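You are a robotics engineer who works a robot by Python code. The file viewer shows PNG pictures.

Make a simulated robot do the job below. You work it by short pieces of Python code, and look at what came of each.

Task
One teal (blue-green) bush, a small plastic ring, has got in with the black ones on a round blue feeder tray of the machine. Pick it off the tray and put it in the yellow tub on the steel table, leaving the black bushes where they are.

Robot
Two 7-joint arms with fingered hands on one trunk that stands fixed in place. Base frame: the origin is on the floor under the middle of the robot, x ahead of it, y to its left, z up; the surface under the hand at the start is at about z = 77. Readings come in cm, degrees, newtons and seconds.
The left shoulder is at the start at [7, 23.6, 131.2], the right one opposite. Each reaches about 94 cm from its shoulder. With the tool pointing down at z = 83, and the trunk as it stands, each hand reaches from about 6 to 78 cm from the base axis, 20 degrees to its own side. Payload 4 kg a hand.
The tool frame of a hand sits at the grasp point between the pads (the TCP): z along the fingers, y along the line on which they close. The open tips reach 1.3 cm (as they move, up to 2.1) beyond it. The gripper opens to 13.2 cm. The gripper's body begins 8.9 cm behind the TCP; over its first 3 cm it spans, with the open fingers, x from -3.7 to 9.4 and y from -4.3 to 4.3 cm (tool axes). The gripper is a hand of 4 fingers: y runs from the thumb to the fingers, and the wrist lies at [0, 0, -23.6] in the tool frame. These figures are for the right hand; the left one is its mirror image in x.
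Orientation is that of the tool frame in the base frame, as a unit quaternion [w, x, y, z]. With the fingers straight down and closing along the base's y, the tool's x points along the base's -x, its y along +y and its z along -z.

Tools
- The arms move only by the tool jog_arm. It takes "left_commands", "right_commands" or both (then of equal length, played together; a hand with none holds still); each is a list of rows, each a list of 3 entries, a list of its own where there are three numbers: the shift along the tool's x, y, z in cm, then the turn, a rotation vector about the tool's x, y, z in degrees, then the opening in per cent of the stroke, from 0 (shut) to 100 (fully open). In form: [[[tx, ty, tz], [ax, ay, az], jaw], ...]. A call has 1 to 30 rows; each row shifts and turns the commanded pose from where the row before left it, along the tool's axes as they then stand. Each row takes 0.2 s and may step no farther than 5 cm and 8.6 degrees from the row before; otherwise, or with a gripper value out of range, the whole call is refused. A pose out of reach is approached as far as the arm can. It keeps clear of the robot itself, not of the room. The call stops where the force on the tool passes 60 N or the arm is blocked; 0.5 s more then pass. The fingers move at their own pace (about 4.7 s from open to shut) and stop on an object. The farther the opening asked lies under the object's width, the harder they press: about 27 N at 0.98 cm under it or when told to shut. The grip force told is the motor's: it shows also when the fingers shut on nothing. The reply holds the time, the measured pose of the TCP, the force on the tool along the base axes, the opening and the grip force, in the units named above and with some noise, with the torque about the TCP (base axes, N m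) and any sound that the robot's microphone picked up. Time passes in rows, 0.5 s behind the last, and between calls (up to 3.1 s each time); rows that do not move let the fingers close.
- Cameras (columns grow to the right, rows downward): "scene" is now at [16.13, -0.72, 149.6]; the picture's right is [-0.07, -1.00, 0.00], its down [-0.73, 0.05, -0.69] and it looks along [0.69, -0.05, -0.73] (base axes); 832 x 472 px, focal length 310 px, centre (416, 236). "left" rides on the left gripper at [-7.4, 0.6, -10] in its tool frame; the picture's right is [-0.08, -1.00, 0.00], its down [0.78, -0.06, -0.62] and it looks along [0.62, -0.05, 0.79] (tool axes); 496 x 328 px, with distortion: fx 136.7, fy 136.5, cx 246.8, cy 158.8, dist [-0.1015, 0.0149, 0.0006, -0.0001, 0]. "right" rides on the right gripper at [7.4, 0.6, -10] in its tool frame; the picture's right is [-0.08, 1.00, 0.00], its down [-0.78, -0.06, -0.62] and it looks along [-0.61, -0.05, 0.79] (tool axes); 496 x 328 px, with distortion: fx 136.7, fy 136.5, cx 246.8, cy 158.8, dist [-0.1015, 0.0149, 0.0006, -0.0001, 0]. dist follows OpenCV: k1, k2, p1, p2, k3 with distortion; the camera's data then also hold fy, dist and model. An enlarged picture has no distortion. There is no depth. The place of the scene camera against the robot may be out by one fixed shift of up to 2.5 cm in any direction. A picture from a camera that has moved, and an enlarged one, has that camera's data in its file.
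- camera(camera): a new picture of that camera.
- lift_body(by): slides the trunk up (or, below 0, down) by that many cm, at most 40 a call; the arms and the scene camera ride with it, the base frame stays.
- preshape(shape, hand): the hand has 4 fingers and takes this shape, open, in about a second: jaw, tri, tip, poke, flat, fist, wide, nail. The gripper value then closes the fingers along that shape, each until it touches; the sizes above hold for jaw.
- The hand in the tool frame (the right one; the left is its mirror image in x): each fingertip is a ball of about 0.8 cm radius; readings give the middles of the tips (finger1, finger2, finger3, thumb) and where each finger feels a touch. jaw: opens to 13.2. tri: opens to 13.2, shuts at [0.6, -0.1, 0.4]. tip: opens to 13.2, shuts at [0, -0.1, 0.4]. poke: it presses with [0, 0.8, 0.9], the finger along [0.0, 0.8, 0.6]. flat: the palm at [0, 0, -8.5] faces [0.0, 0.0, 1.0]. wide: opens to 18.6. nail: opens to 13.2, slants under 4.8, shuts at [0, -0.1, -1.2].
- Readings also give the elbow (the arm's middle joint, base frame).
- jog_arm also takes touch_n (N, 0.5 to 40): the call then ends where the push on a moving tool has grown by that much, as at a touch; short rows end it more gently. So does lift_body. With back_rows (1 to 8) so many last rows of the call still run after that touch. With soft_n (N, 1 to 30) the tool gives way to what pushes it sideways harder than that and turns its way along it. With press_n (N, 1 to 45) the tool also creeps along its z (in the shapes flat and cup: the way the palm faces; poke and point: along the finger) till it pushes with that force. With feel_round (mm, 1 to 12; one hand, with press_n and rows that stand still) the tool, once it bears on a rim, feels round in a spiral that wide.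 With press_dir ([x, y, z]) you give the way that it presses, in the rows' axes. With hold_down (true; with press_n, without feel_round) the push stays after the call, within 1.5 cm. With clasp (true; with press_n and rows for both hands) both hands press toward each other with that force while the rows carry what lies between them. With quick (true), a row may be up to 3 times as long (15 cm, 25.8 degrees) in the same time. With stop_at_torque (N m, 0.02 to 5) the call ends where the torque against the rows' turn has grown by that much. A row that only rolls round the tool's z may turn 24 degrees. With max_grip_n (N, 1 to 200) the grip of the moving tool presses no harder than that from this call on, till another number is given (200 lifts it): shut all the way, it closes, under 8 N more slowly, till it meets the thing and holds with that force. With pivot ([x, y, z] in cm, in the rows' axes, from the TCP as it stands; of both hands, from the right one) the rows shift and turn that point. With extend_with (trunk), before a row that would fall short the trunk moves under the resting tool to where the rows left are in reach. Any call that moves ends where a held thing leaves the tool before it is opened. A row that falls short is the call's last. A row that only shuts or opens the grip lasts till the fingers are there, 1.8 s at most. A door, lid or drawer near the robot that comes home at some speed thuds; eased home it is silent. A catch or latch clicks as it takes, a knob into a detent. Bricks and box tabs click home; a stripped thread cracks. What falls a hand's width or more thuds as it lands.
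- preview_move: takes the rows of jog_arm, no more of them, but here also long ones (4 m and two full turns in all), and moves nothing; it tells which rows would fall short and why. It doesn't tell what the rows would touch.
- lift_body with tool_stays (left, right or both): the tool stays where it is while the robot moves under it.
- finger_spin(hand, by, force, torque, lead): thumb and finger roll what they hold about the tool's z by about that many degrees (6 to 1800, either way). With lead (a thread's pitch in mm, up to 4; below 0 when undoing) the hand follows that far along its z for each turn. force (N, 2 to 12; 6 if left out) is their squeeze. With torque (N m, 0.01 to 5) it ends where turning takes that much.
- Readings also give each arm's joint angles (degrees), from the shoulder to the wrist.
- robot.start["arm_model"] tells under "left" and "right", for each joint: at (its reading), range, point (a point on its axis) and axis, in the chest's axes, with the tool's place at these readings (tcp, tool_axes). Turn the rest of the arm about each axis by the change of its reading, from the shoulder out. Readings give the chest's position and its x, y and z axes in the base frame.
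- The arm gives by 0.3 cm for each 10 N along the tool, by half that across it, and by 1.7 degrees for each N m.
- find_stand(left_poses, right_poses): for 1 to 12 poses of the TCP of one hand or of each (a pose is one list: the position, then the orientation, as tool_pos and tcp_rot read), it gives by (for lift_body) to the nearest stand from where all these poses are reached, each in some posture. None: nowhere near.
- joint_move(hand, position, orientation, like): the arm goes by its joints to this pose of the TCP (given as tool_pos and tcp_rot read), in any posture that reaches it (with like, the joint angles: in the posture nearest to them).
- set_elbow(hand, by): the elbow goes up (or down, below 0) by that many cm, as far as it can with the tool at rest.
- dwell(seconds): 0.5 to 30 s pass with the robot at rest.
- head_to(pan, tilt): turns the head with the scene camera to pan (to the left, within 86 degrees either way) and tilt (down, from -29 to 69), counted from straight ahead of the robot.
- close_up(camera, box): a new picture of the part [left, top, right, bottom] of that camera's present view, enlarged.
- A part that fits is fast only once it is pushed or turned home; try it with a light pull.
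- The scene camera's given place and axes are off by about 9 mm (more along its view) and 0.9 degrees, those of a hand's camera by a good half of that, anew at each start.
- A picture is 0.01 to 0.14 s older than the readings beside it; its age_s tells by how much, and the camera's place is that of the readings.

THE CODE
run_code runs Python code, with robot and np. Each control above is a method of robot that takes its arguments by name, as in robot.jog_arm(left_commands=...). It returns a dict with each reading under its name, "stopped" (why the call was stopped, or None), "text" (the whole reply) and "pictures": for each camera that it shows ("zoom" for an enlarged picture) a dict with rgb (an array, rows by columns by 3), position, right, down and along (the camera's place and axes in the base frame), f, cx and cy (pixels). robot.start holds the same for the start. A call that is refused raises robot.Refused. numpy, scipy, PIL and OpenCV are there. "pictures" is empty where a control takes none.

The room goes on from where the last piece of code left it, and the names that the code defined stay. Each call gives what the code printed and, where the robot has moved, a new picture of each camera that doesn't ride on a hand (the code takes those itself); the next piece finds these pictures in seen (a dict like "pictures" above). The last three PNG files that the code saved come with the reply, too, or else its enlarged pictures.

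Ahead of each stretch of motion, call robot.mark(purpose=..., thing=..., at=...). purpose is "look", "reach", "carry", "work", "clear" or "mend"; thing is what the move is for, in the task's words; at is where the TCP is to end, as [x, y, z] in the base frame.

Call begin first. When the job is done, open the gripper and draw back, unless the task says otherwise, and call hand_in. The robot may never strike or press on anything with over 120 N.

Request:
begin()

```text
The code runs in /workdir/runs/start0.
t: 0.0
left_tool_pos: [51.86, 21.18, 122.44]
left_tcp_rot: [0.0, 0.0, 1.0, -0.001]
left_wrist_force: [-0.3, -0.2, 0.2]
left_wrist_torque: [-0.01, 0.02, -0.03]
left_width: 13.19
left_grip_force: 0.1
left_shape: jaw
left_fingertips: [[-2.28, 7.42, 0.54], [-0.03, 7.35, 0.49], [2.3, 7.4, 0.49], [0.01, -7.61, 0.32]]
left_joint angles: [137.8, 32.5, -119.6, 99.1, -83.7, 38.1, -121.9]
left_elbow: [28.71, 39.99, 152.86]
right_tool_pos: [51.96, -20.89, 120.73]
right_tcp_rot: [-0.001, 0.001, 1.0, 0.002]
right_wrist_force: [0.0, 0.1, 0.2]
right_wrist_torque: [0.01, -0.01, 0.01]
right_width: 13.21
right_grip_force: 0.1
right_shape: jaw
right_fingertips: [[2.3, 7.34, 0.54], [-0.04, 7.42, 0.44], [-2.37, 7.39, 0.49], [0.06, -7.49, 0.37]]
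right_joint angles: [-45.4, 146.3, 62.7, 100.3, -83.7, 35.3, 59.8]
right_elbow: [29.81, -40.47, 151.61]
trunk travel left (down, up): [-79.1, 14.9]
chest position: [0.51, 0.06, 131.19]
chest axes: [[1.0, -0.0004, -0.0036], [0.0004, 1.0, 0.0], [0.0036, 0.0, 1.0]]
head pan, tilt: [-3.9, 46.4]
at 0 s; pictures: scene
```

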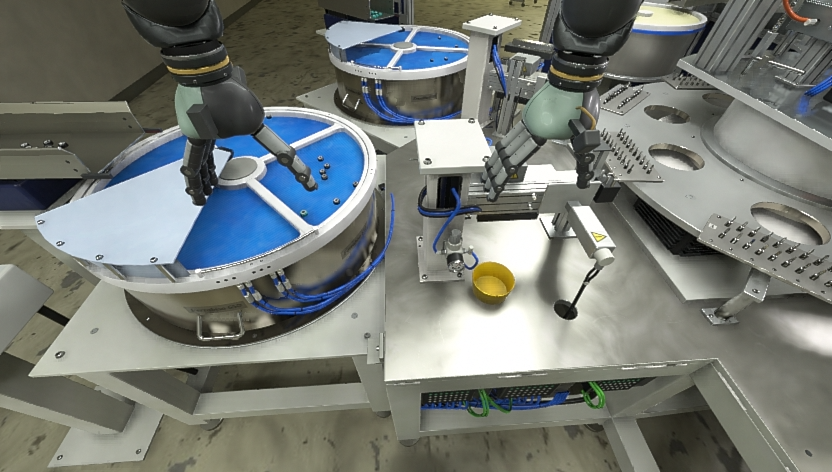

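```python
print(robot.start.keys())
s=robot.start['pictures']['scene']
print({k:v for k,v in s.items() if k!='rgb'})
z1=robot.close_up(camera='scene',box=[270,135,390,245])
z2=robot.close_up(camera='scene',box=[400,220,560,330])
print(z1['text'])
L=robot.camera(camera='left'); 
from PIL import Image
Image.fromarray(z1['pictures']['zoom']['rgb']).save('a.png')
Image.fromarray(z2['pictures']['zoom']['rgb']).save('b.png')
Image.fromarray(L['pictures']['left']['rgb']).resize((992,656)).save('c.png')
print(robot.start['arm_model'])
```

```text
dict_keys(['stopped', 'text', 't', 'left_tool_pos', 'left_tcp_rot', 'left_wrist_force', 'left_wrist_torque', 'left_width', 'left_grip_force', 'left_shape', 'left_fingertips', 'left_joint angles', 'left_elbow', 'right_tool_pos', 'right_tcp_rot', 'right_wrist_force', 'right_wrist_torque', 'right_width', 'right_grip_force', 'right_shape', 'right_fingertips', 'right_joint angles', 'right_elbow', 'trunk travel left (down, up)', 'chest position', 'chest axes', 'head pan, tilt', 'pictures', 'arm_model'])
{'position': array([ 16.13,  -0.72, 149.6 ]), 'right': array([-6.770e-02, -9.977e-01,  2.000e-04]), 'down': array([-0.7252,  0.049 , -0.6868]), 'along': array([ 0.6852, -0.0467, -0.7269]), 'f': 309.5, 'cx': 416.0, 'cy': 236.0, 'age_s': 0.119}
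4.29 times; it has an f, cx and cy of its own
{'left': {'at': [137.76, 32.51, -119.6, 99.05, -83.73, 38.09, -121.89], 'range': [[-66.0, 170.0], [-23.0, 147.0], [-147.0, 147.0], [2.0, 144.0], [-84.0, 84.0], [-115.0, 115.0], [-172.0, 172.0]], 'point': [[6.53, 16.22, 0.05], [6.53, 23.55, 0.05], [12.42, 29.15, 6.58], [28.28, 39.92, 21.86], [46.68, 18.56, 21.5], [50.83, 21.12, 15.35], [50.87, 21.12, 9.85]], 'axis': [[0.0, -1.0, 0.0], [-0.7428, 0.0, 0.6695], [-0.5646, -0.5374, -0.6264], [0.4681, 0.4165, -0.7793], [-0.6645, -0.4154, -0.6212], [-0.5279, 0.8493, -0.0032], [-0.0063, -0.0001, 1.0]], 'slides': [False, False, False, False, False, False, False], 'tcp': [50.98, 21.12, -8.28], 'tool_axes': [[-1.0, 0.0004, -0.0063], [0.0004, 1.0, 0.0001], [0.0063, 0.0001, -1.0]]}, 'right': {'at': [-45.35, 146.3, 62.69, 100.35, -83.73, 35.25, 59.77], 'range': [[-66.0, 170.0], [-23.0, 147.0], [-147.0, 147.0], [2.0, 144.0], [-84.0, 84.0], [-115.0, 115.0], [-172.0, 172.0]], 'point': [[6.53, -16.23, 0.05], [6.53, -23.55, 0.05], [12.68, -29.33, 6.17], [29.13, -40.5, 20.5], [46.92, -18.63, 19.99], [50.87, -20.9, 13.61], [50.91, -20.89, 8.11]], 'axis': [[0.0, -1.0, 0.0], [-0.7053, 0.0, 0.7089], [0.5898, -0.5548, 0.5868], [-0.4462, 0.3817, 0.8094], [0.7011, -0.413, 0.5812], [0.5041, 0.8636, 0.0055], [0.0071, 0.0023, -1.0]], 'slides': [False, False, False, False, False, False, False], 'tcp': [51.04, -20.85, -10.03], 'tool_axes': [[-1.0, 0.0007, -0.0071], [0.0007, 1.0, 0.0023], [0.0071, 0.0023, -1.0]]}}
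at 0 s; pictures: a.png, b.png, c.png
```

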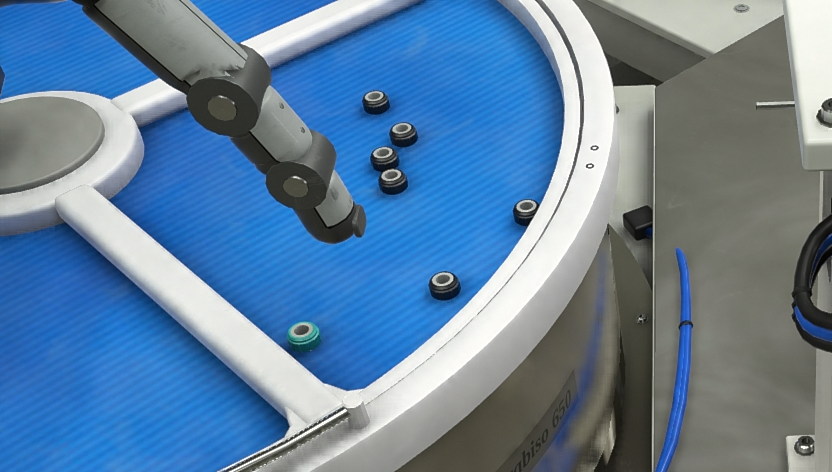

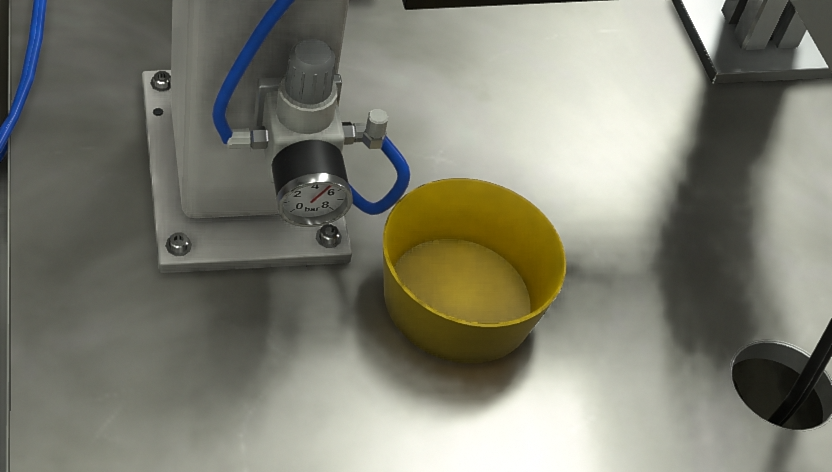

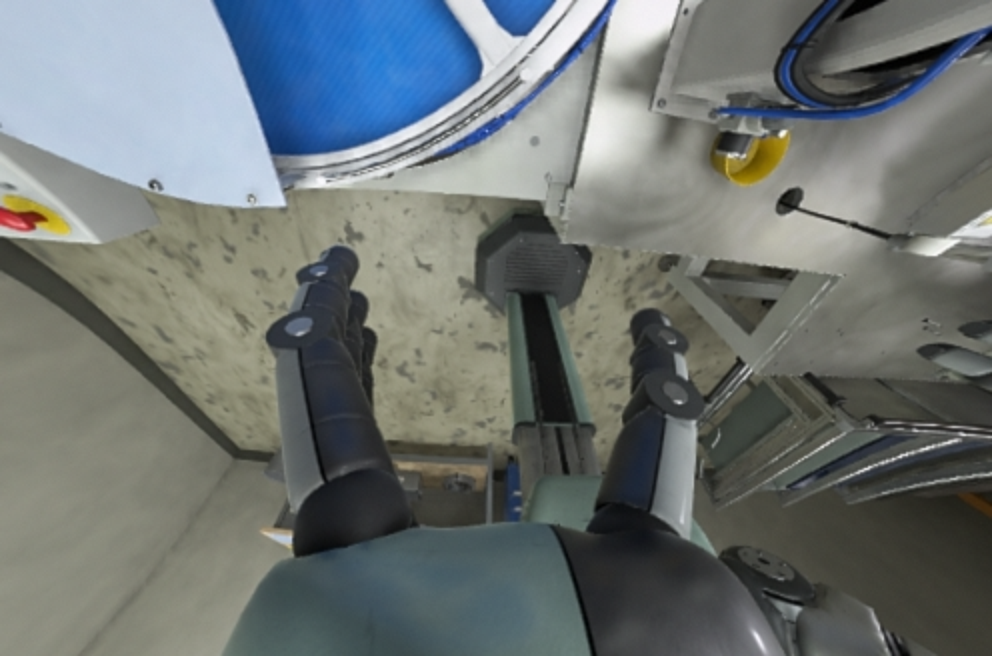

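```python
import cv2
from scipy.spatial.transform import Rotation as Rot
def cam(p): return {k:v for k,v in p.items() if k!='rgb'}
def ray(p,u,v):
    if 'dist' in p and p.get('dist') is not None:
        K=np.array([[p['f'],0,p['cx']],[0,p.get('fy',p['f']),p['cy']],[0,0,1]])
        x,y=cv2.undistortPoints(np.array([[[u,v]]],float),K,np.array(p['dist'],float))[0,0]
    else:
        x=(u-p['cx'])/p['f'];y=(v-p['cy'])/p['f']
    d=np.array(p['along'])+x*np.array(p['right'])+y*np.array(p['down'])
    return np.array(p['position'],float),d/np.linalg.norm(d)
def onz(p,u,v,z):
    o,d=ray(p,u,v);return o+d*(z-o[2])/d[2]
def tri(*rs):
    A=np.zeros((3,3));b=np.zeros(3)
    for o,d in rs:
        M=np.eye(3)-np.outer(d,d);A+=M;b+=M@o
    x=np.linalg.solve(A,b)
    return x,[np.linalg.norm(np.cross(x-o,d)) for o,d in rs]
def proj(p,X):
    d=np.array(X,float)-np.array(p['position']);c=np.array([d@p['right'],d@p['down'],d@p['along']])
    if 'dist' in p and p.get('dist') is not None:
        K=np.array([[p['f'],0,p['cx']],[0,p.get('fy',p['f']),p['cy']],[0,0,1]])
        return cv2.projectPoints(c[None],np.zeros(3),np.zeros(3),K,np.array(p['dist'],float))[0].ravel()
    return np.array([p['cx']+p['f']*c[0]/c[2],p['cy']+p['f']*c[1]/c[2]])
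def zoom(c,box,name=None):
    p=robot.close_up(camera=c,box=box)['pictures']['zoom']
    if name: Image.fromarray(p['rgb']).save(name)
    return p
Z1=z1['pictures']['zoom'];Z2=z2['pictures']['zoom'];L0=L['pictures']['left']
print(cam(L0),cam(Z1))
Lz1=zoom('left',[200,0,320,80],'a.png')
Sz3=zoom('scene',[240,190,360,300],'b.png')
R0=robot.camera(camera='right')['pictures']['right']
Image.fromarray(R0['rgb']).resize((992,656)).save('c.png')
print(cam(Lz1))
```

```text
{'position': array([ 59.24,  21.82, 132.63]), 'right': array([ 0.0762, -0.9971, -0.001 ]), 'down': array([-0.7832, -0.0604,  0.6189]), 'along': array([-0.6171, -0.0464, -0.7855]), 'f': 136.7, 'cx': 246.8, 'cy': 158.8, 'fy': 136.5, 'dist': array([-1.015e-01,  1.490e-02,  6.000e-04, -1.000e-04,  0.000e+00]), 'model': 'radial', 'age_s': 0.134} {'position': array([ 16.13,  -0.72, 149.6 ]), 'right': array([-6.770e-02, -9.977e-01,  2.000e-04]), 'down': array([-0.7252,  0.049 , -0.6868]), 'along': array([ 0.6852, -0.0467, -0.7269]), 'f': 1328.0, 'cx': 785.0, 'cy': 433.4, 'age_s': 0.119}
{'position': array([ 59.24,  21.82, 132.63]), 'right': array([ 0.0762, -0.9971, -0.001 ]), 'down': array([-0.7832, -0.0604,  0.6189]), 'along': array([-0.6171, -0.0464, -0.7855]), 'f': 414.7, 'cx': 199.3, 'cy': 572.8, 'age_s': 0.134}
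at 0 s; pictures: a.png, b.png, c.png
```

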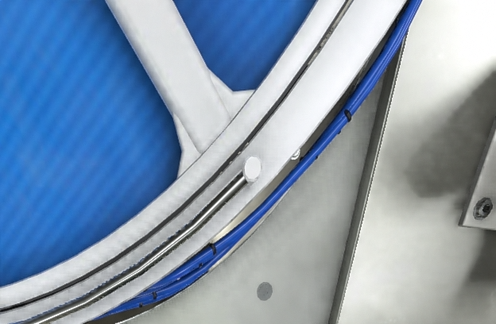

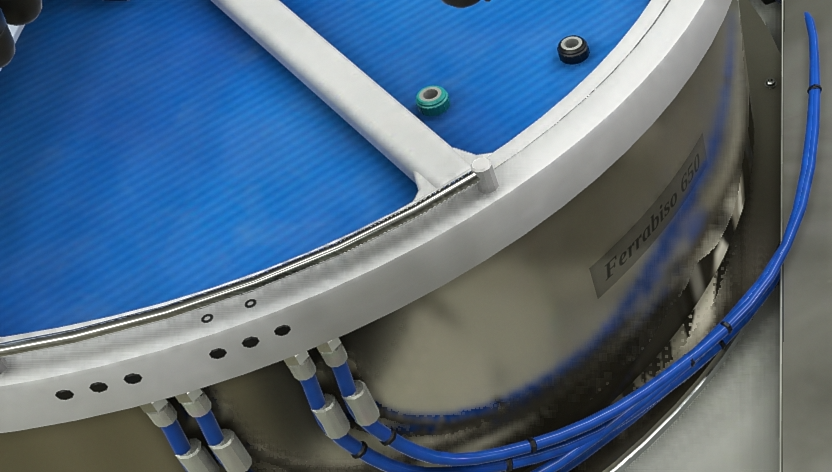

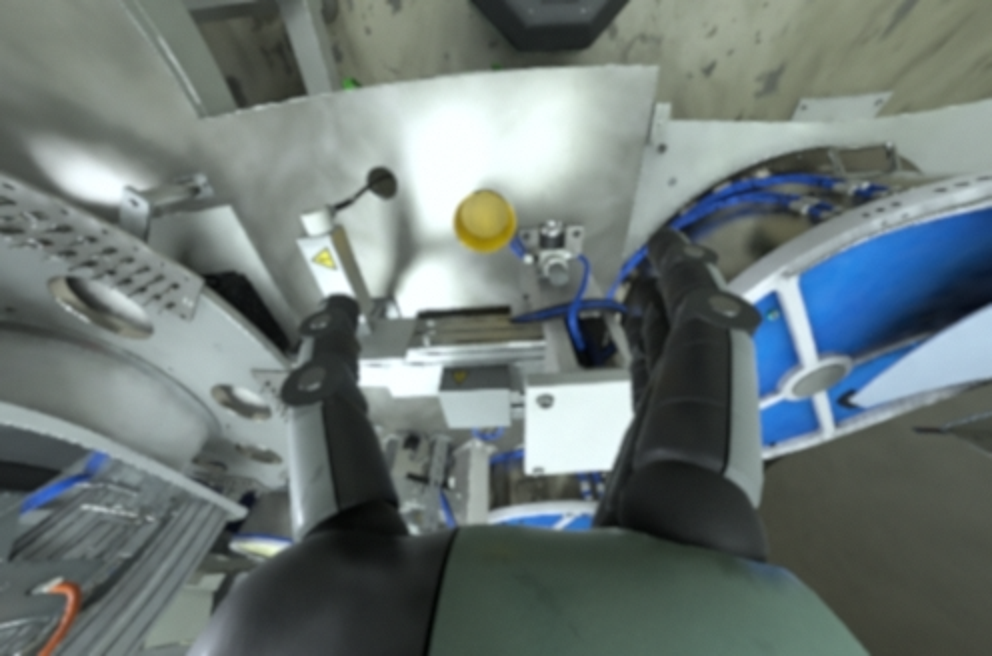

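```python
Rz1=zoom('right',[355,125,445,185],'a.png')
Rz2=zoom('right',[210,80,310,146],'b.png')
Lz2=zoom('left',[320,30,420,110],'c.png')
print('post',tri(ray(Lz1,252,167),ray(Sz3,481,163)))
```

```text
post (array([ 63.14759442,  18.40181679, 103.03765517]), [np.float64(1.1151751379084134), np.float64(1.1151751379084058)])
at 0 s; pictures: a.png, b.png, c.png
```

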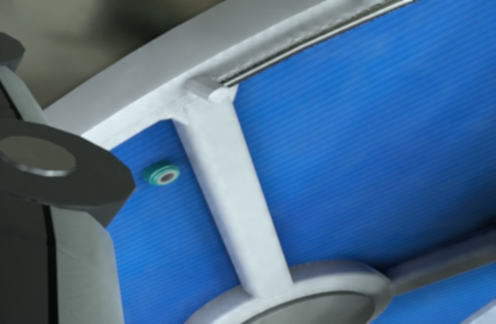

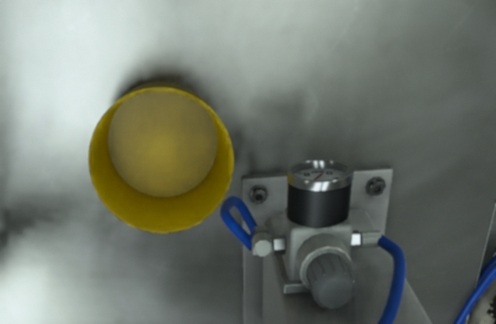

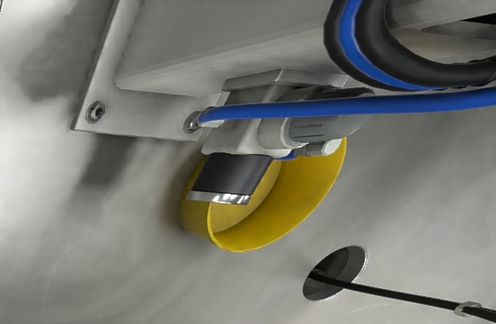

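```python
np.set_printoptions(precision=2,suppress=True)
F={'post':[(Sz3,481,163),(Lz1,252,167),(Rz1,217,95)],
'bolt1':[(Z2,178,242),(Lz2,97,110),(Rz2,376,186)],
'bolt2':[(Z2,329,234),(Lz2,194,121),(Rz2,258,194)],
'fit':[(Z2,377,117),(Lz2,330,147),(Rz2,262,246)],
}
for k,v in F.items():
    r=[ray(*a) for a in v]
    print(k,'SL',tri(r[0],r[1]),'\n  SR',tri(r[0],r[2]),'\n  LR',tri(r[1],r[2]))
print('bush',tri(ray(Sz3,431,93),ray(Rz1,166,176)))
```

```text
post SL (array([ 63.15,  18.4 , 103.04]), [np.float64(1.1151751379084058), np.float64(1.1151751379084134)]) 
  SR (array([ 63.3 ,  17.28, 103.27]), [np.float64(0.1938335596672674), np.float64(0.19383355966730537)]) 
  LR (array([ 63.36,  19.06, 101.86]), [np.float64(0.6451639768529575), np.float64(0.6451639768529428)])
bolt1 SL (array([64.76, -5.58, 80.92]), [np.float64(1.0845899727311006), np.float64(1.0845899727311064)]) 
  SR (array([64.19, -6.42, 82.6 ]), [np.float64(0.2467463729743354), np.float64(0.24674637297432808)]) 
  LR (array([64.77, -5.55, 79.38]), [np.float64(0.49443166638678393), np.float64(0.4944316663867899)])
bolt2 SL (array([ 64.75, -15.21,  80.75]), [np.float64(1.1149011771491244), np.float64(1.1149011771491184)]) 
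  SR (array([ 63.88, -15.73,  83.04]), [np.float64(0.22917624512509047), np.float64(0.22917624512508947)]) 
  LR (array([ 64.72, -15.39,  79.22]), [np.float64(0.4945620031773225), np.float64(0.49456200317734383)])
fit SL (array([ 62.76, -16.33,  94.29]), [np.float64(0.9123046953497449), np.float64(0.9123046953497354)]) 
  SR (array([ 62.06, -16.7 ,  95.91]), [np.float64(0.25219581869897895), np.float64(0.25219581869898483)]) 
  LR (array([ 62.69, -16.49,  93.31]), [np.float64(0.4126599033264512), np.float64(0.4126599033264528)])
bush (array([ 71.72,  21.92, 100.5 ]), [np.float64(0.24259048654229923), np.float64(0.2425904865423219)])
at 0 s; pictures: none, as the robot has not moved
```

```python
st=robot.start
def Rq(q): return Rot.from_quat([q[1],q[2],q[3],q[0]])
def tips(r,h): return np.array(r[h+'_tool_pos'])+Rq(r[h+'_tcp_rot']).apply(np.array(r[h+'_fingertips']))
def draw(p,pts,name,rad=0.8,scale=1):
    im=cv2.resize(p['rgb'].copy(),None,fx=scale,fy=scale,interpolation=cv2.INTER_CUBIC)
    for X in pts:
        u=(proj(p,X)+0.5)*scale-0.5;d=(np.array(X)-p['position'])@p['along']
        cv2.circle(im,(int(round(u[0])),int(round(u[1]))),max(1,int(rad*p['f']*scale/d)),(255,0,0),1)
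    Image.fromarray(im).save(name)
Sa=zoom('scene',[170,120,330,220]);draw(Sa,tips(st,'left'),'a.png')
Sb=zoom('scene',[460,120,620,220]);draw(Sb,tips(st,'right'),'b.png')
draw(L0,tips(st,'left'),'c.png',scale=2)
```

```text
at 0 s; pictures: a.png, b.png, c.png
```

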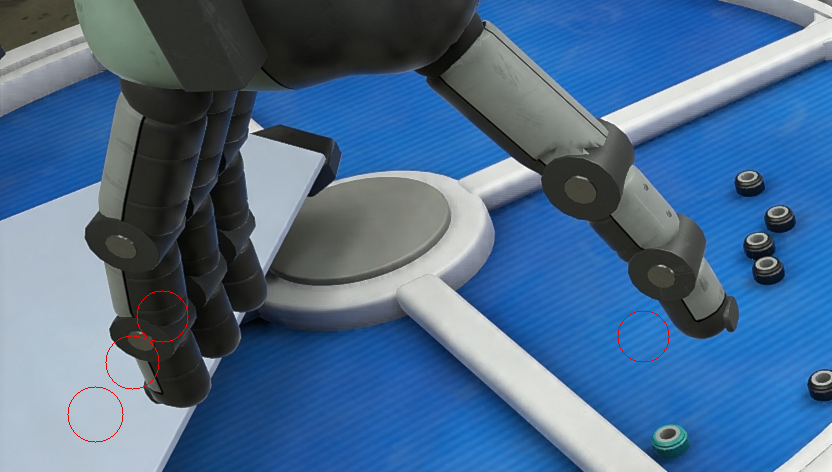

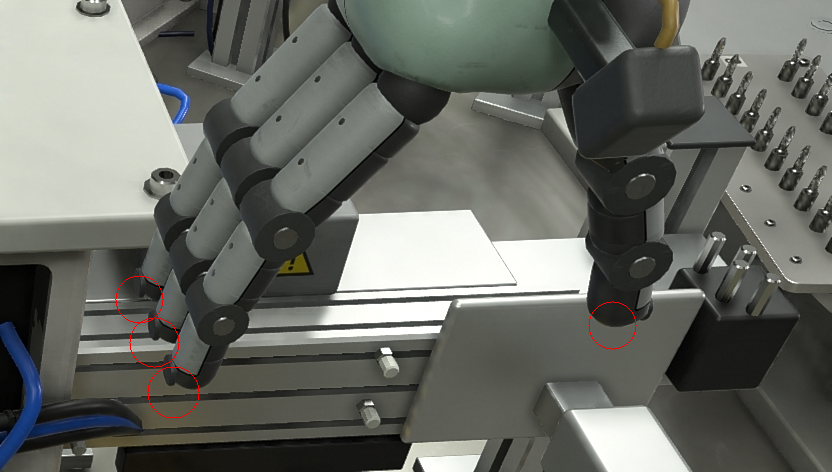

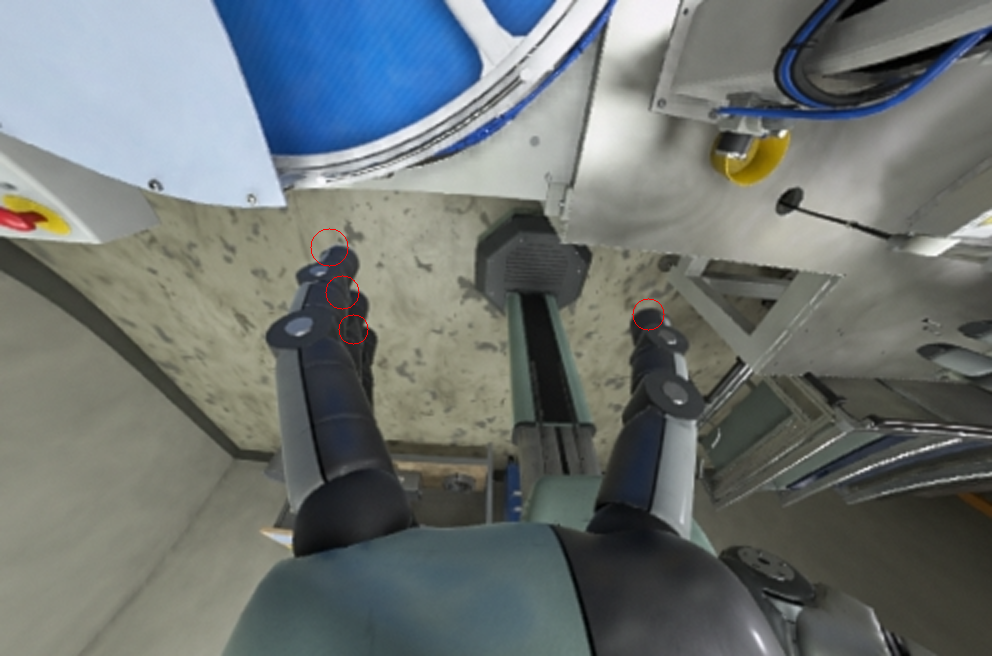

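```python
La=zoom('left',[130,100,370,200]);draw(La,tips(st,'left'),'a.png',scale=2)
Ra=zoom('right',[130,90,390,200]);draw(Ra,tips(st,'right'),'b.png',scale=2)
Lb=zoom('left',[220,40,340,140]);draw(Lb,[],'c.png',scale=2)
print(La['rgb'].shape,Ra['rgb'].shape,Lb['rgb'].shape)
```

```text
(324, 496, 3) (324, 496, 3) (324, 496, 3)
at 0 s; pictures: a.png, b.png, c.png
```

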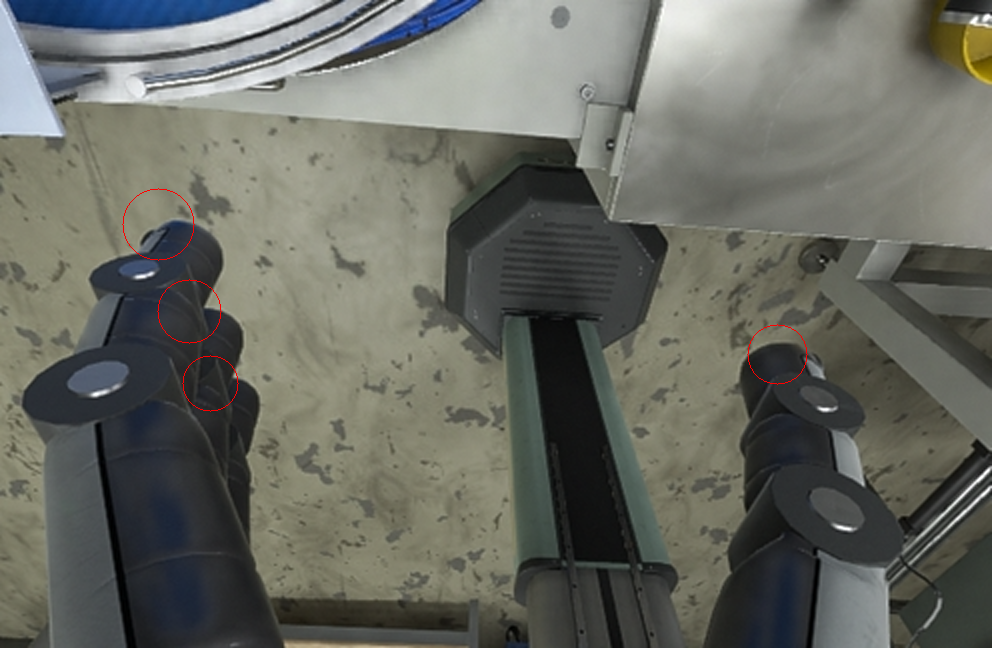

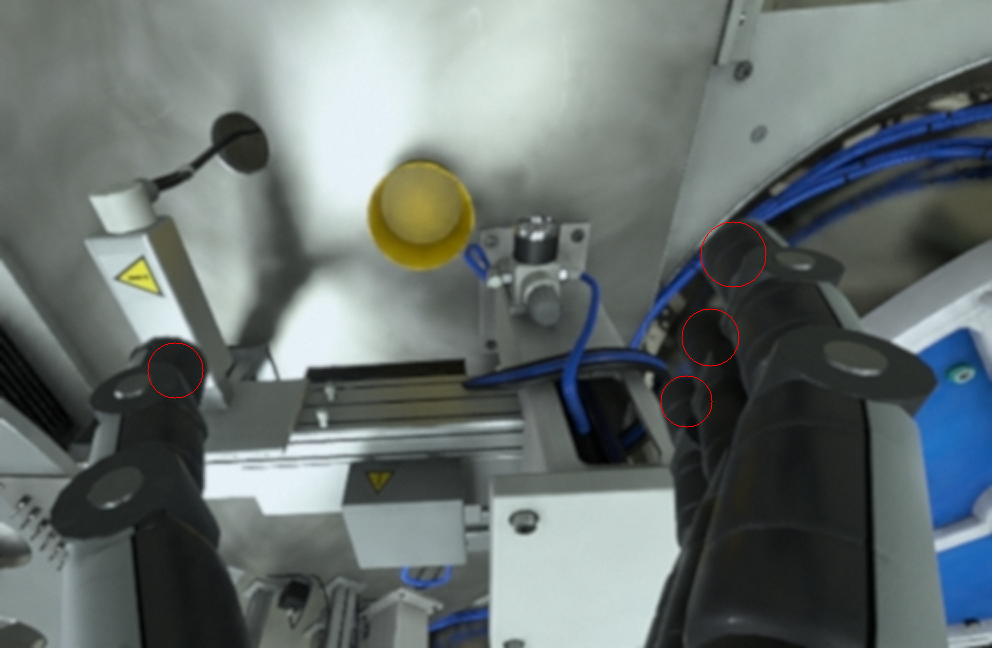

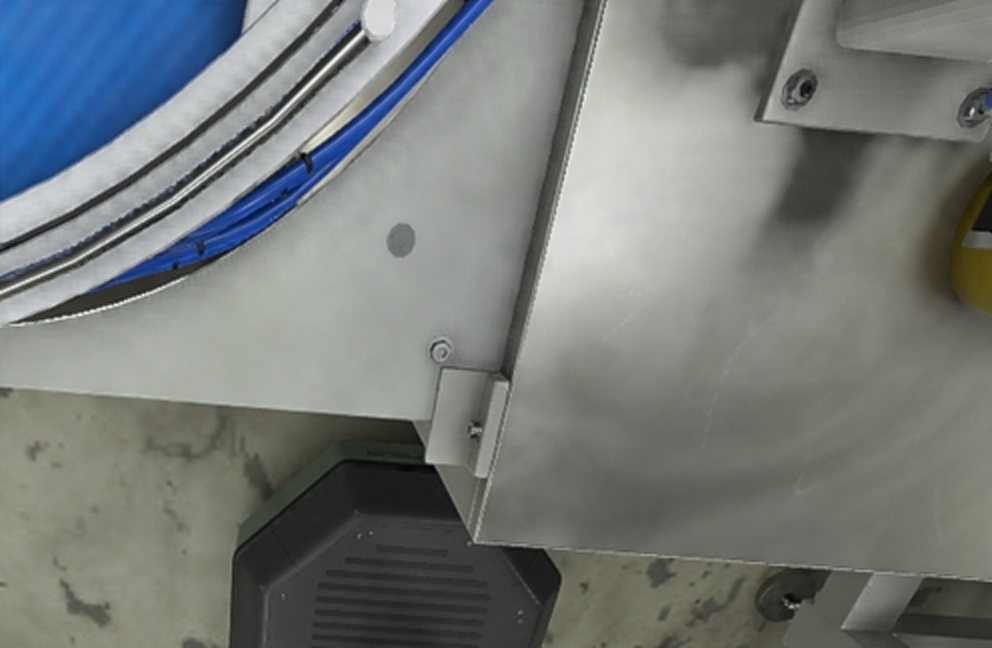

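```python
Rb=zoom('right',[280,20,400,100]);draw(Rb,[],'a.png',scale=2)
Sc=zoom('scene',[310,290,470,400],'b.png')
Sd=zoom('scene',[20,190,200,290],'c.png')
```

```text
at 0 s; pictures: a.png, b.png, c.png
```

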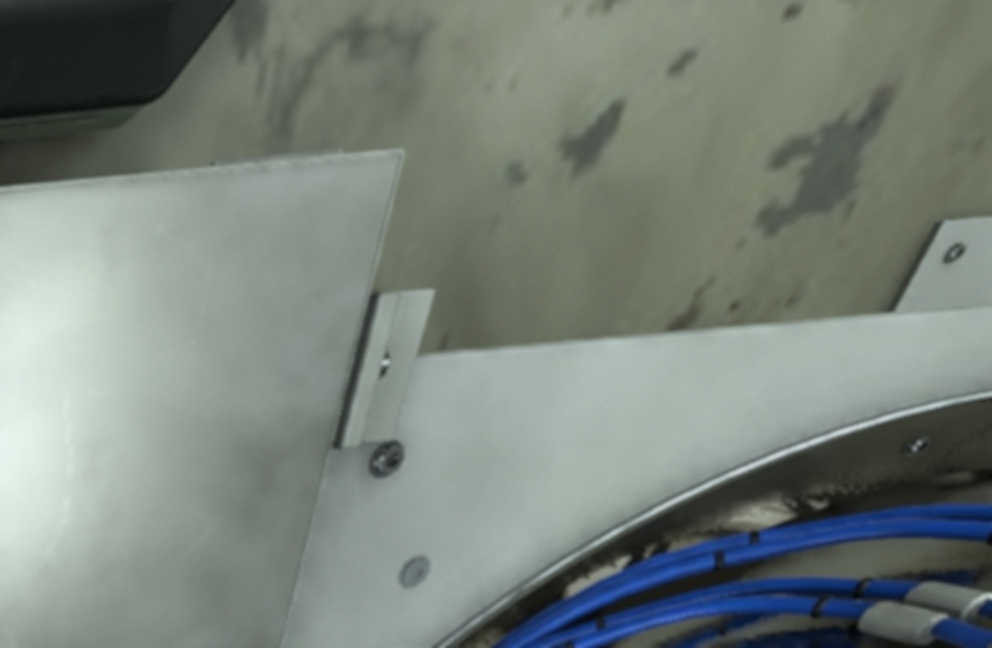

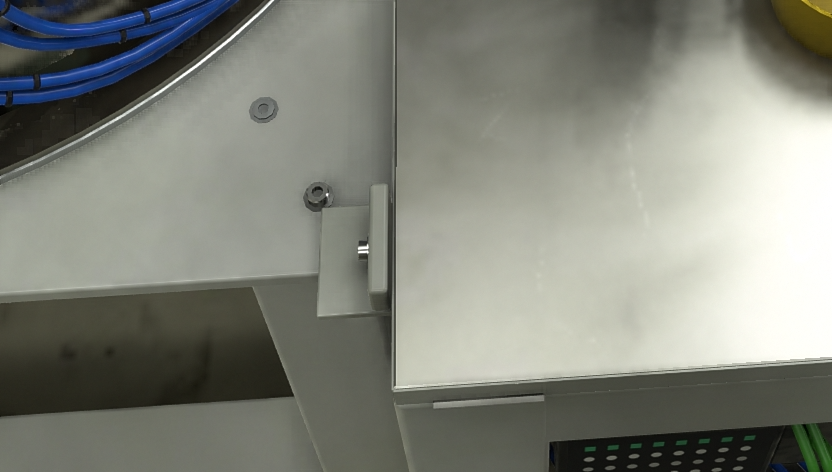

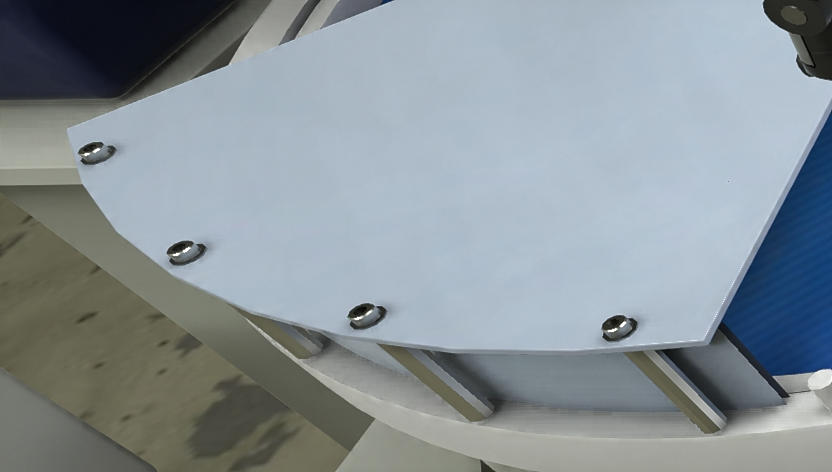

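```python
from scipy.optimize import least_squares
def axes(p):
    A=np.array([p['right'],p['down'],p['along']],float).T
    U,_,Vt=np.linalg.svd(A);return U@Vt
def corr(p,e):
    A=axes(p);q=dict(p);q['position']=np.array(p['position'])+A@e[:3]
    B=A@Rot.from_rotvec(np.radians(e[3:])).as_matrix();q['right'],q['down'],q['along']=B.T
    return q
h=lambda u:(u+0.5)/2-0.5
F={'post':[('S',Sz3,481,163),('L',Lz1,252,167),('R',Rz1,217,95)],
'bolt1':[('S',Z2,178,242),('L',Lz2,97,110),('R',Rz2,376,186)],
'bolt2':[('S',Z2,329,234),('L',Lz2,194,121),('R',Rz2,258,194)],
'fit':[('S',Z2,377,117),('L',Lz2,330,147),('R',Rz2,262,246)],
'bush':[('S',Sz3,431,93),('R',Rz1,166,176)],
'disc':[('S',Sc,263,109),('L',Lb,h(401),h(240)),('R',Rb,h(415),h(571))],
'nut':[('S',Sc,317,191),('L',Lb,h(442),h(351)),('R',Rb,h(391),h(460))],
'corner':[('S',Sc,395,387),('L',Lb,h(477),h(541)),('R',Rb,h(402),h(151))],
'brk':[('S',Sc,318,316),('L',Lb,h(426),h(462)),('R',Rb,h(434),h(290))],
'cover':[('S',Sd,706,342),('L',La,h(60),h(135))],
'post2':[('S',Sd,822,380),('L',La,h(135),h(87))],
'hole':[('S',Z2,786,385),('L',Lz2,335,273),('R',Ra,h(240),h(143))],
}
tl=np.array(st['left_tool_pos'])+Rq(st['left_tcp_rot']).apply([[-2.3,7.4,.5],[0,7.4,.5],[2.3,7.4,.5],[0,-7.6,.4]])
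tr=np.array(st['right_tool_pos'])+Rq(st['right_tcp_rot']).apply([[2.3,7.4,.5],[0,7.4,.5],[-2.3,7.4,.5],[0,-7.6,.4]])
K=[('S',Sa,700,312,tl[3]),('S',Sa,182,380,tl[2]),('S',Sa,215,332,tl[1]),('S',Sa,243,287,tl[0]),
('S',Sb,612,302,tr[3]),('S',Sb,196,365,tr[0]),('S',Sb,178,318,tr[1]),('S',Sb,160,278,tr[2]),
('L',La,h(183),h(257),tl[0]),('L',La,h(776),h(372),tl[3]),('L',La,h(211),h(339),tl[1]),('L',La,h(232),h(402),tl[2]),
('R',Ra,h(733),h(255),tr[0]),('R',Ra,h(174),h(366),tr[3])]
def res1(p,e,u,v,X,s_cm,s_px):
    q=corr(p,e);d=np.linalg.norm(X-q['position'])
    return (proj(q,X)-[u,v])/np.hypot(s_px,s_cm*p['f']/d)
def solve(F,K):
    names=list(F);X0=[tri(*[ray(*a[1:]) for a in F[n]])[0] for n in names]
    def un(x): return {'S':x[:6],'L':x[6:12],'R':x[12:18]},x[18:].reshape(-1,3)
    def f(x):
        E,X=un(x);r=[E['S']/[1.5,1.5,1.5,.6,.6,.6],E['L']/[.35,.35,.35,.35,.35,.35],E['R']/[.35,.35,.35,.35,.35,.35]]
        for n,P in zip(names,X):
            for c,p,u,v in F[n]: r.append(res1(p,E[c],u,v,P,0.07,1))
        for c,p,u,v,P in K: r.append(res1(p,E[c],u,v,P,0.12,1.5))
        return np.concatenate(r)
    o=least_squares(f,np.r_[np.zeros(18),np.ravel(X0)]);E,X=un(o.x)
    sd=np.sqrt(np.diag(np.linalg.inv(o.jac.T@o.jac)))
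    print('chi2',2*o.cost,len(o.fun)-len(o.x),E)
    for i,n in enumerate(names): print(n,X[i],sd[18+3*i:21+3*i])
    return E,dict(zip(names,X)),o
E,P,o=solve(F,K);print(o.fun)
```

```text
chi2 25.323887904428677 58 {'S': array([-1.1 ,  0.84, -2.04, -0.34, -0.01, -0.14]), 'L': array([-0.27, -0.49, -0.49,  0.4 , -0.08,  0.19]), 'R': array([-0.04,  0.09, -0.18,  0.14,  0.28, -0.58])}
post [ 63.69  19.56 101.54] [0.13 0.1  0.2 ]
bolt1 [65.3  -5.4  78.74] [0.23 0.12 0.39]
bolt2 [ 65.26 -15.39  78.66] [0.24 0.14 0.42]
fit [ 63.19 -16.42  92.89] [0.19 0.11 0.28]
bush [72.47 24.43 98.65] [0.22 0.18 0.28]
disc [56.74 14.33 74.42] [0.21 0.14 0.42]
nut [50.75 10.59 75.01] [0.2  0.13 0.4 ]
corner [38.47  5.76 77.29] [0.19 0.1  0.35]
brk [43.38 10.27 74.91] [0.2  0.12 0.39]
cover [ 51.9   42.35 105.91] [0.13 0.15 0.17]
post2 [ 53.33  40.74 101.33] [0.15 0.16 0.2 ]
hole [ 53.28 -42.16  77.14] [0.26 0.33 0.52]
[-0.73  0.56 -1.36 -0.56 -0.02 -0.24 -0.78 -1.41 -1.41  1.13 -0.24  0.55
 -0.13  0.26 -0.5   0.39  0.8  -1.64  0.07 -0.18  0.02 -0.16  0.05 -0.36
  0.03  0.   -0.3   0.38 -0.17  0.64 -0.55  0.82  0.84 -0.14  0.13 -0.07
  0.48  0.16  0.11 -0.28  0.56 -0.31  0.04  0.19  0.04  0.19  0.1   0.
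 -0.1   0.02  0.05  0.05  0.34  0.   -0.38  0.04  0.17  0.12  0.06 -0.1
 -0.3   0.19 -0.09 -0.01 -0.04 -0.4  -0.31 -0.27 -0.29 -0.6  -0.36 -0.14
  0.61 -0.34  0.12  0.03 -0.21  0.11 -0.15 -0.18 -0.28  0.13 -0.76  0.3
  0.88 -0.46  0.34  0.29 -0.42  0.18 -0.35  0.14  1.16 -0.21 -1.19 -0.29
 -0.72  0.36  0.05 -0.1   0.28 -0.17 -0.1   0.29 -0.26 -0.29 -0.41  0.26
 -0.37  0.43  0.15  0.05]
at 0 s; pictures: none, as the robot has not moved
```

```python
cS=lambda p:corr(p,E['S']);cL=lambda p:corr(p,E['L']);cR=lambda p:corr(p,E['R'])
Se=zoom('scene',[285,200,325,225],'a.png');print(cam(Se))
def ortho(p,z,x0,x1,y0,y1,s=30):
    xs=np.arange(x1,x0,-1/s);ys=np.arange(y1,y0,-1/s);Y,X=np.meshgrid(ys,xs)
    d=np.stack([X,Y,np.full_like(X,z)],-1)-p['position']
    w=d@p['along'];u=p['cx']+p['f']*(d@p['right'])/w;v=p['cy']+p['f']*(d@p['down'])/w
    im=cv2.remap(p['rgb'],u.astype('f4'),v.astype('f4'),cv2.INTER_CUBIC)
    for x in range(int(x0)+1,int(x1)+1):
        if x%2==0: cv2.putText(im,str(x),(0,int((x1-x)*s)+4),0,.4,(255,0,0))
        for y in range(int(y0)+1,int(y1)+1):
            if x%2==0 and y%2==0: cv2.circle(im,(int((y1-y)*s),int((x1-x)*s)),1,(255,0,0),-1)
    for y in range(int(y0)+1,int(y1)+1):
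        if y%2==0: cv2.putText(im,str(y),(int((y1-y)*s)-8,12),0,.4,(255,0,0))
    return im
Image.fromarray(ortho(cS(Z1),98.6,60,96,10,44,24)).save('b.png')
Image.fromarray(ortho(cR(Rz1),98.6,60,96,10,44,24)).save('c.png')
# tub rim
rimS=[(384,240),(400,199),(440,180),(470,179),(520,196),(555,232),(566,265),(555,298),(520,322),(490,326),(440,313),(400,281)]
rimR=[(89,160),(162,85),(235,160),(162,234),(110,108),(213,108),(111,212),(213,212)]
def fr(x):
    return [np.hypot(*(onz(cS(Z2),u,v,x[2])[:2]-x[:2]))-x[3] for u,v in rimS]+[np.hypot(*(onz(cR(Rz2),u,v,x[2])[:2]-x[:2]))-x[3] for u,v in rimR]
t=least_squares(fr,[60,-23,84,6]);print('tub',t.x,t.fun)
for nm,a,b in [('colFL',(420,168),(h(680),h(488))),('colFR',(493,166),(h(491),h(494))),('colbolt',(484,159),(h(524),h(522)))]:
    print(nm,tri(ray(cS(s),*a),ray(cR(Ra),*b)))
print('gauge',tri(ray(cS(Z2),314,200),ray(cR(Rz2),320,168)),'knob',tri(ray(cS(Z2),313,52),ray(cR(Rz2),333,291)))
print('sensor',tri(ray(cS(s),597,237),ray(cR(Ra),h(141),h(277))))
```

```text
{'position': array([ 16.13,  -0.72, 149.6 ]), 'right': array([-0.07, -1.  ,  0.  ]), 'down': array([-0.73,  0.05, -0.69]), 'along': array([ 0.69, -0.05, -0.73]), 'f': 4951.8, 'cx': 2192.0, 'cy': 612.0, 'age_s': 0.119}
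tub [ 60.74 -23.25  82.86   5.56] [-0.09 -0.03 -0.08 -0.08 -0.07 -0.08  0.07  0.08  0.08  0.03 -0.11 -0.14
 -0.06  0.06  0.13  0.19 -0.12  0.06  0.07  0.08]
colFL (array([ 72.97,  -4.38, 109.51]), [np.float64(0.3017069396575222), np.float64(0.3017069396575302)])
colFR (array([ 66.43, -18.72, 114.13]), [np.float64(0.07730954959810604), np.float64(0.07730954959808661)])
colbolt (array([ 67.61, -16.94, 115.19]), [np.float64(0.006198183787798111), np.float64(0.0061981837878110554)])
gauge (array([ 59.26, -12.43,  90.45]), [np.float64(0.11020266337672198), np.float64(0.11020266337671439)]) knob (array([ 64.51, -12.49,  97.15]), [np.float64(0.04507263732816918), np.float64(0.0450726373281661)])
sensor (array([ 57.17, -41.85, 101.38]), [np.float64(0.0933353663094482), np.float64(0.09333536630944313)])
at 0 s; pictures: a.png, b.png, c.png
```

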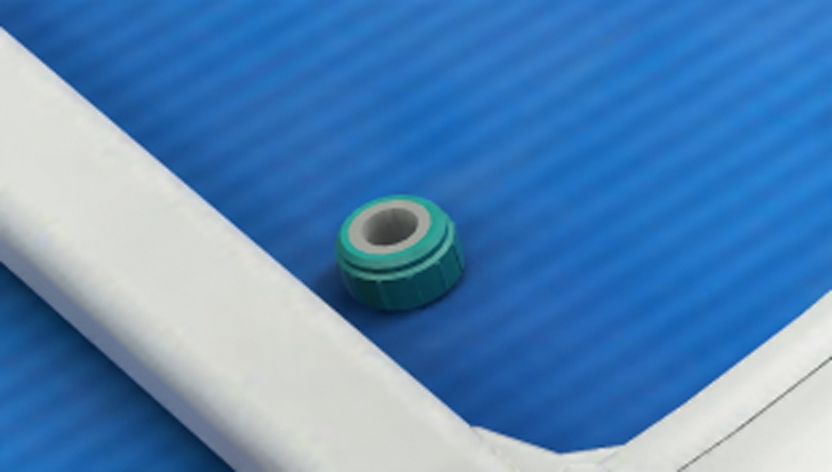

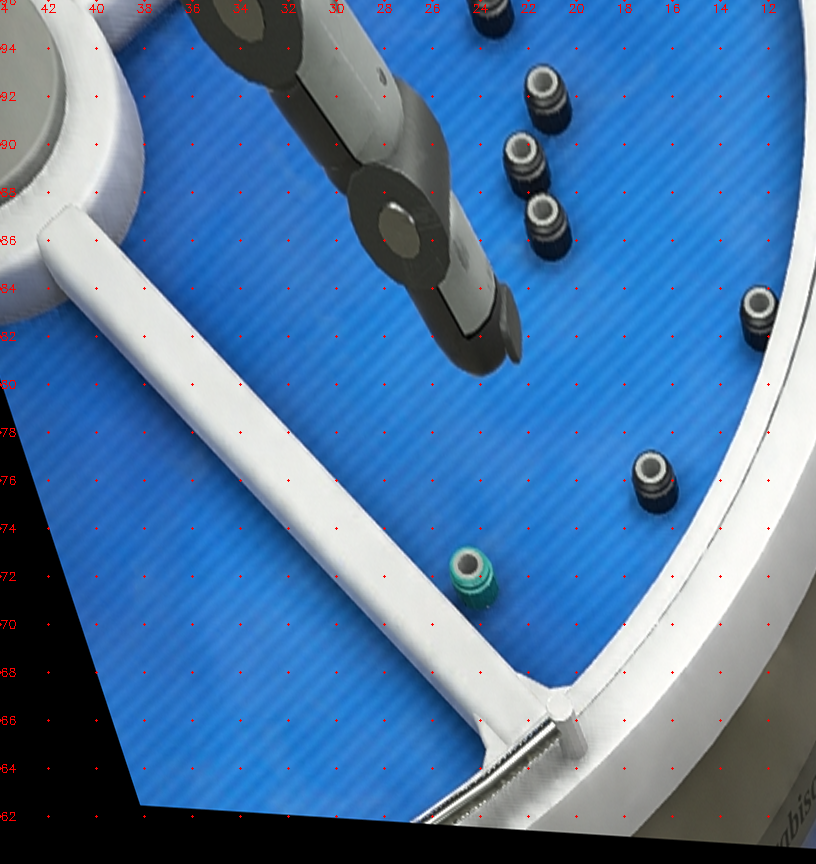

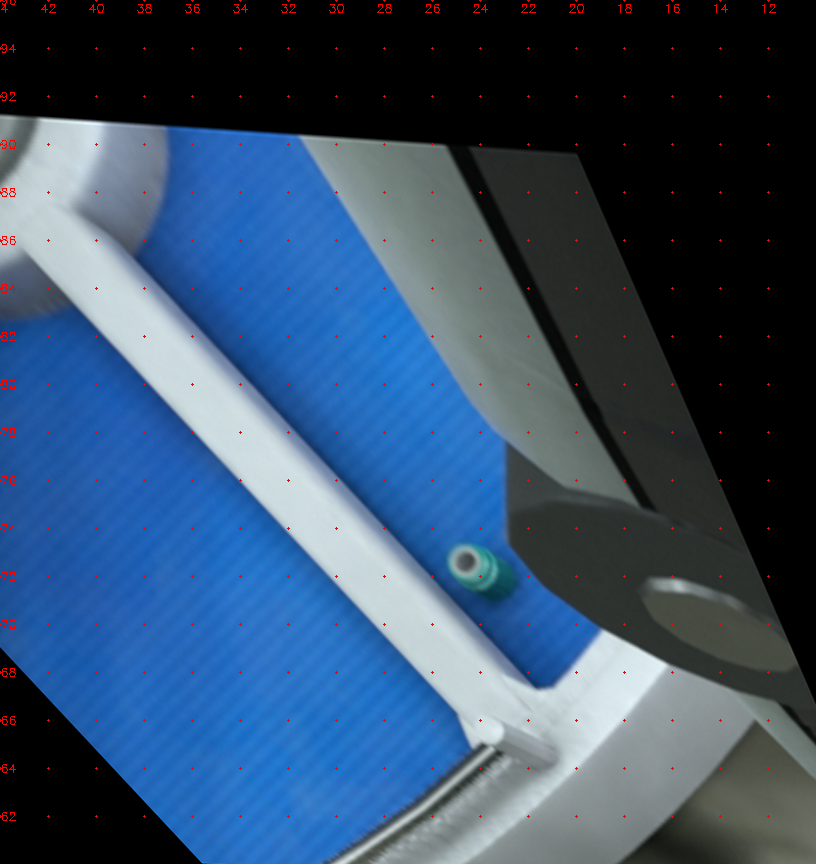

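```python
def Rtool(yaw,lean=0,ldir=None):
    # yaw: heading of the tool's y; lean: fingers point toward heading ldir
    y=np.array([np.cos(np.radians(yaw)),np.sin(np.radians(yaw)),0]);z=np.array([0,0,-1.]);R=Rot.from_matrix(np.c_[np.cross(y,z),y,z])
    if lean:
        a=np.radians(yaw if ldir is None else ldir);d=np.array([np.cos(a),np.sin(a),0])
        R=Rot.from_rotvec(np.cross(z,d)*np.radians(lean))*R
    return R
def q_(R): x=R.as_quat();return [float(x[3]),float(x[0]),float(x[1]),float(x[2])]
def pose(p,R): return [float(a) for a in p]+q_(R)
for yaw in (43,25):
    print(yaw,robot.find_stand(left_poses=[pose([72.5,24.4,97.5],Rtool(yaw)),pose([72.5,24.4,106],Rtool(yaw))])['text'])
for yaw,lean,ld in [(0,0,0),(0,20,0),(0,30,0),(-20,20,-20),(-20,30,-20),(-40,20,-40),(-40,30,-40),(-20,40,-20),(-30,35,-30)]:
    print(yaw,lean,ld,robot.find_stand(left_poses=[pose([60.5,-23.3,79.5],Rtool(yaw,lean,ld))])['text'])
Sf=zoom('scene',[400,100,640,320],'a.png')
```

```text
43 by: None
25 by: None
0 0 0 by: None
0 20 0 by: None
0 30 0 by: None
-20 20 -20 by: None
-20 30 -20 by: None
-40 20 -40 by: None
-40 30 -40 by: -10.0
-20 40 -20 by: -20.0
-30 35 -30 by: -10.0
at 0 s; pictures: scene, a.png
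```

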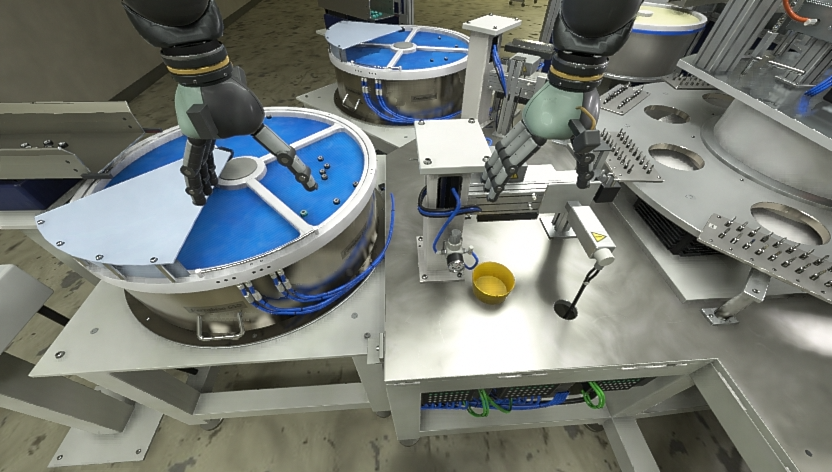

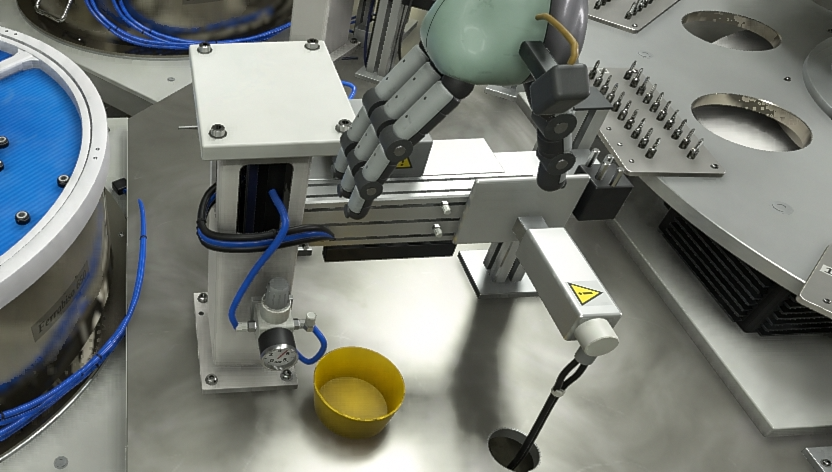

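```python
AM=st['arm_model']
def fk(hand,q,chest=None,full=False):
    m=AM[hand];R=np.eye(3);t=np.zeros(3);pts=[]
    for i in range(7):
        a=np.array(m['axis'][i]);a=a/np.linalg.norm(a);p=np.array(m['point'][i])
        pts.append(R@p+t)
        Ri=cv2.Rodrigues(a*np.radians(q[i]-m['at'][i]))[0]
        t=t+R@(p-Ri@p);R=R@Ri
    C=np.array(st['chest axes']).T;c=np.array(st['chest position'] if chest is None else chest)
    pos=C@(R@np.array(m['tcp'])+t)+c;Rm=C@R@np.array(m['tool_axes']).T
    if full: return pos,Rm,[C@p+c for p in pts]
    return pos,Rm
def ik(hand,p,R,q0,dz=0,w=1e-3):
    rg=np.array(AM[hand]['range']);ch=np.array(st['chest position'])+[0,0,dz];Rm=R.as_matrix()
    q0=np.clip(q0,rg[:,0]+.01,rg[:,1]-.01)
    def f(q):
        a,b=fk(hand,q,ch);return np.r_[a-p,np.degrees(Rot.from_matrix(b@Rm.T).as_rotvec())*.5,w*(q-q0)]
    o=least_squares(f,q0,bounds=(rg[:,0],rg[:,1]),max_nfev=80)
    return o.x,np.linalg.norm(o.fun[:3]),np.linalg.norm(o.fun[3:6])*2
qL=np.array(st['left_joint angles']);qR=np.array(st['right_joint angles'])
print(fk('left',qL))
for yaw in (133,90,65,43,25):
  for lean in (0,8,15):
    print(yaw,lean,ik('left',np.array([72.5,24.4,97.5]),Rtool(yaw,lean,0),qL),robot.find_stand(left_poses=[pose([72.5,24.4,97.5],Rtool(yaw,lean,0))])['text'])
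```

```text
(array([ 51.45,  21.14, 122.74]), array([[-1.,  0.,  0.],
       [ 0.,  1.,  0.],
       [-0.,  0., -1.]]))
133 0 (array([  97.8 ,    4.63, -147.  ,   33.32,  -58.22,   49.79,  -97.46]), np.float64(0.0010392337023333337), np.float64(0.0020749528154005038)) by: -10.0
133 8 (array([  99.93,   17.26, -126.15,   51.3 ,  -61.93,   22.87,  -97.75]), np.float64(0.0002552114214989464), np.float64(0.0003416586632833621)) by: -10.0
133 15 (array([ 101.16,   24.59, -122.4 ,   64.7 ,  -57.33,   10.56,  -92.75]), np.float64(0.0001272893799451621), np.float64(0.00014536195978694257)) by: -10.0
90 0 (array([  97.79,    4.62, -147.  ,   33.3 ,  -58.23,   49.79, -140.47]), np.float64(0.0014656744037073394), np.float64(0.00315225475487531)) by: 0.0
90 8 (array([ 103.15,   15.9 , -134.96,   54.51,  -54.84,   27.95, -134.39]), np.float64(0.00029383611335054673), np.float64(0.0004248397567054845)) by: -10.0
90 15 (array([ 104.66,   22.67, -130.67,   66.49,  -51.54,   14.8 , -130.86]), np.float64(0.00016155171529564987), np.float64(6.511541892342786e-05)) by: -10.0
65 0 (array([  97.8 ,    4.62, -147.  ,   33.3 ,  -58.22,   49.79, -165.47]), np.float64(0.001712520268174798), np.float64(0.003777034191267968)) by: 0.0
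65 8 (array([ 105.06,   14.81, -140.31,   56.4 ,  -49.93,   30.69, -155.14]), np.float64(0.00030462892916146845), np.float64(0.00047423451271408443)) by: -10.0
65 15 (array([ 106.72,   21.23, -135.77,   67.58,  -47.58,   17.22, -152.59]), np.float64(0.00017970099282879038), np.float64(0.00016422644390686955)) by: -10.0
43 0 (array([ 105.61,   10.93, -147.  ,   53.8 ,  -46.93,   40.31, -172.  ]), np.float64(1.313446076778269), np.float64(3.885014125095936)) by: 0.0
43 8 (array([ 107.11,   13.34, -146.34,   58.43,  -43.8 ,   33.42, -172.  ]), np.float64(0.0003074049826320274), np.float64(0.000522774255938299)) by: -10.0
43 15 (array([ 108.5 ,   19.75, -140.42,   68.55,  -43.68,   19.27, -171.42]), np.float64(0.00019269022796686652), np.float64(0.00025137480341047395)) by: -10.0
25 0 (array([ 111.17,   13.41, -147.  ,   69.12,  -41.18,   29.9 , -172.  ]), np.float64(4.293146170029983), np.float64(12.949773762833987)) by: 0.0
25 8 (array([ 112.37,   14.69, -147.  ,   73.29,  -39.65,   22.19, -172.  ]), np.float64(3.292700729915964), np.float64(10.084688466068823)) by: -10.0
25 15 (array([ 113.33,   16.24, -147.  ,   77.56,  -38.  ,   14.54, -172.  ]), np.float64(2.56904511216892), np.float64(8.052880542087351)) by: -10.0
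at 0 s; pictures: scene
```

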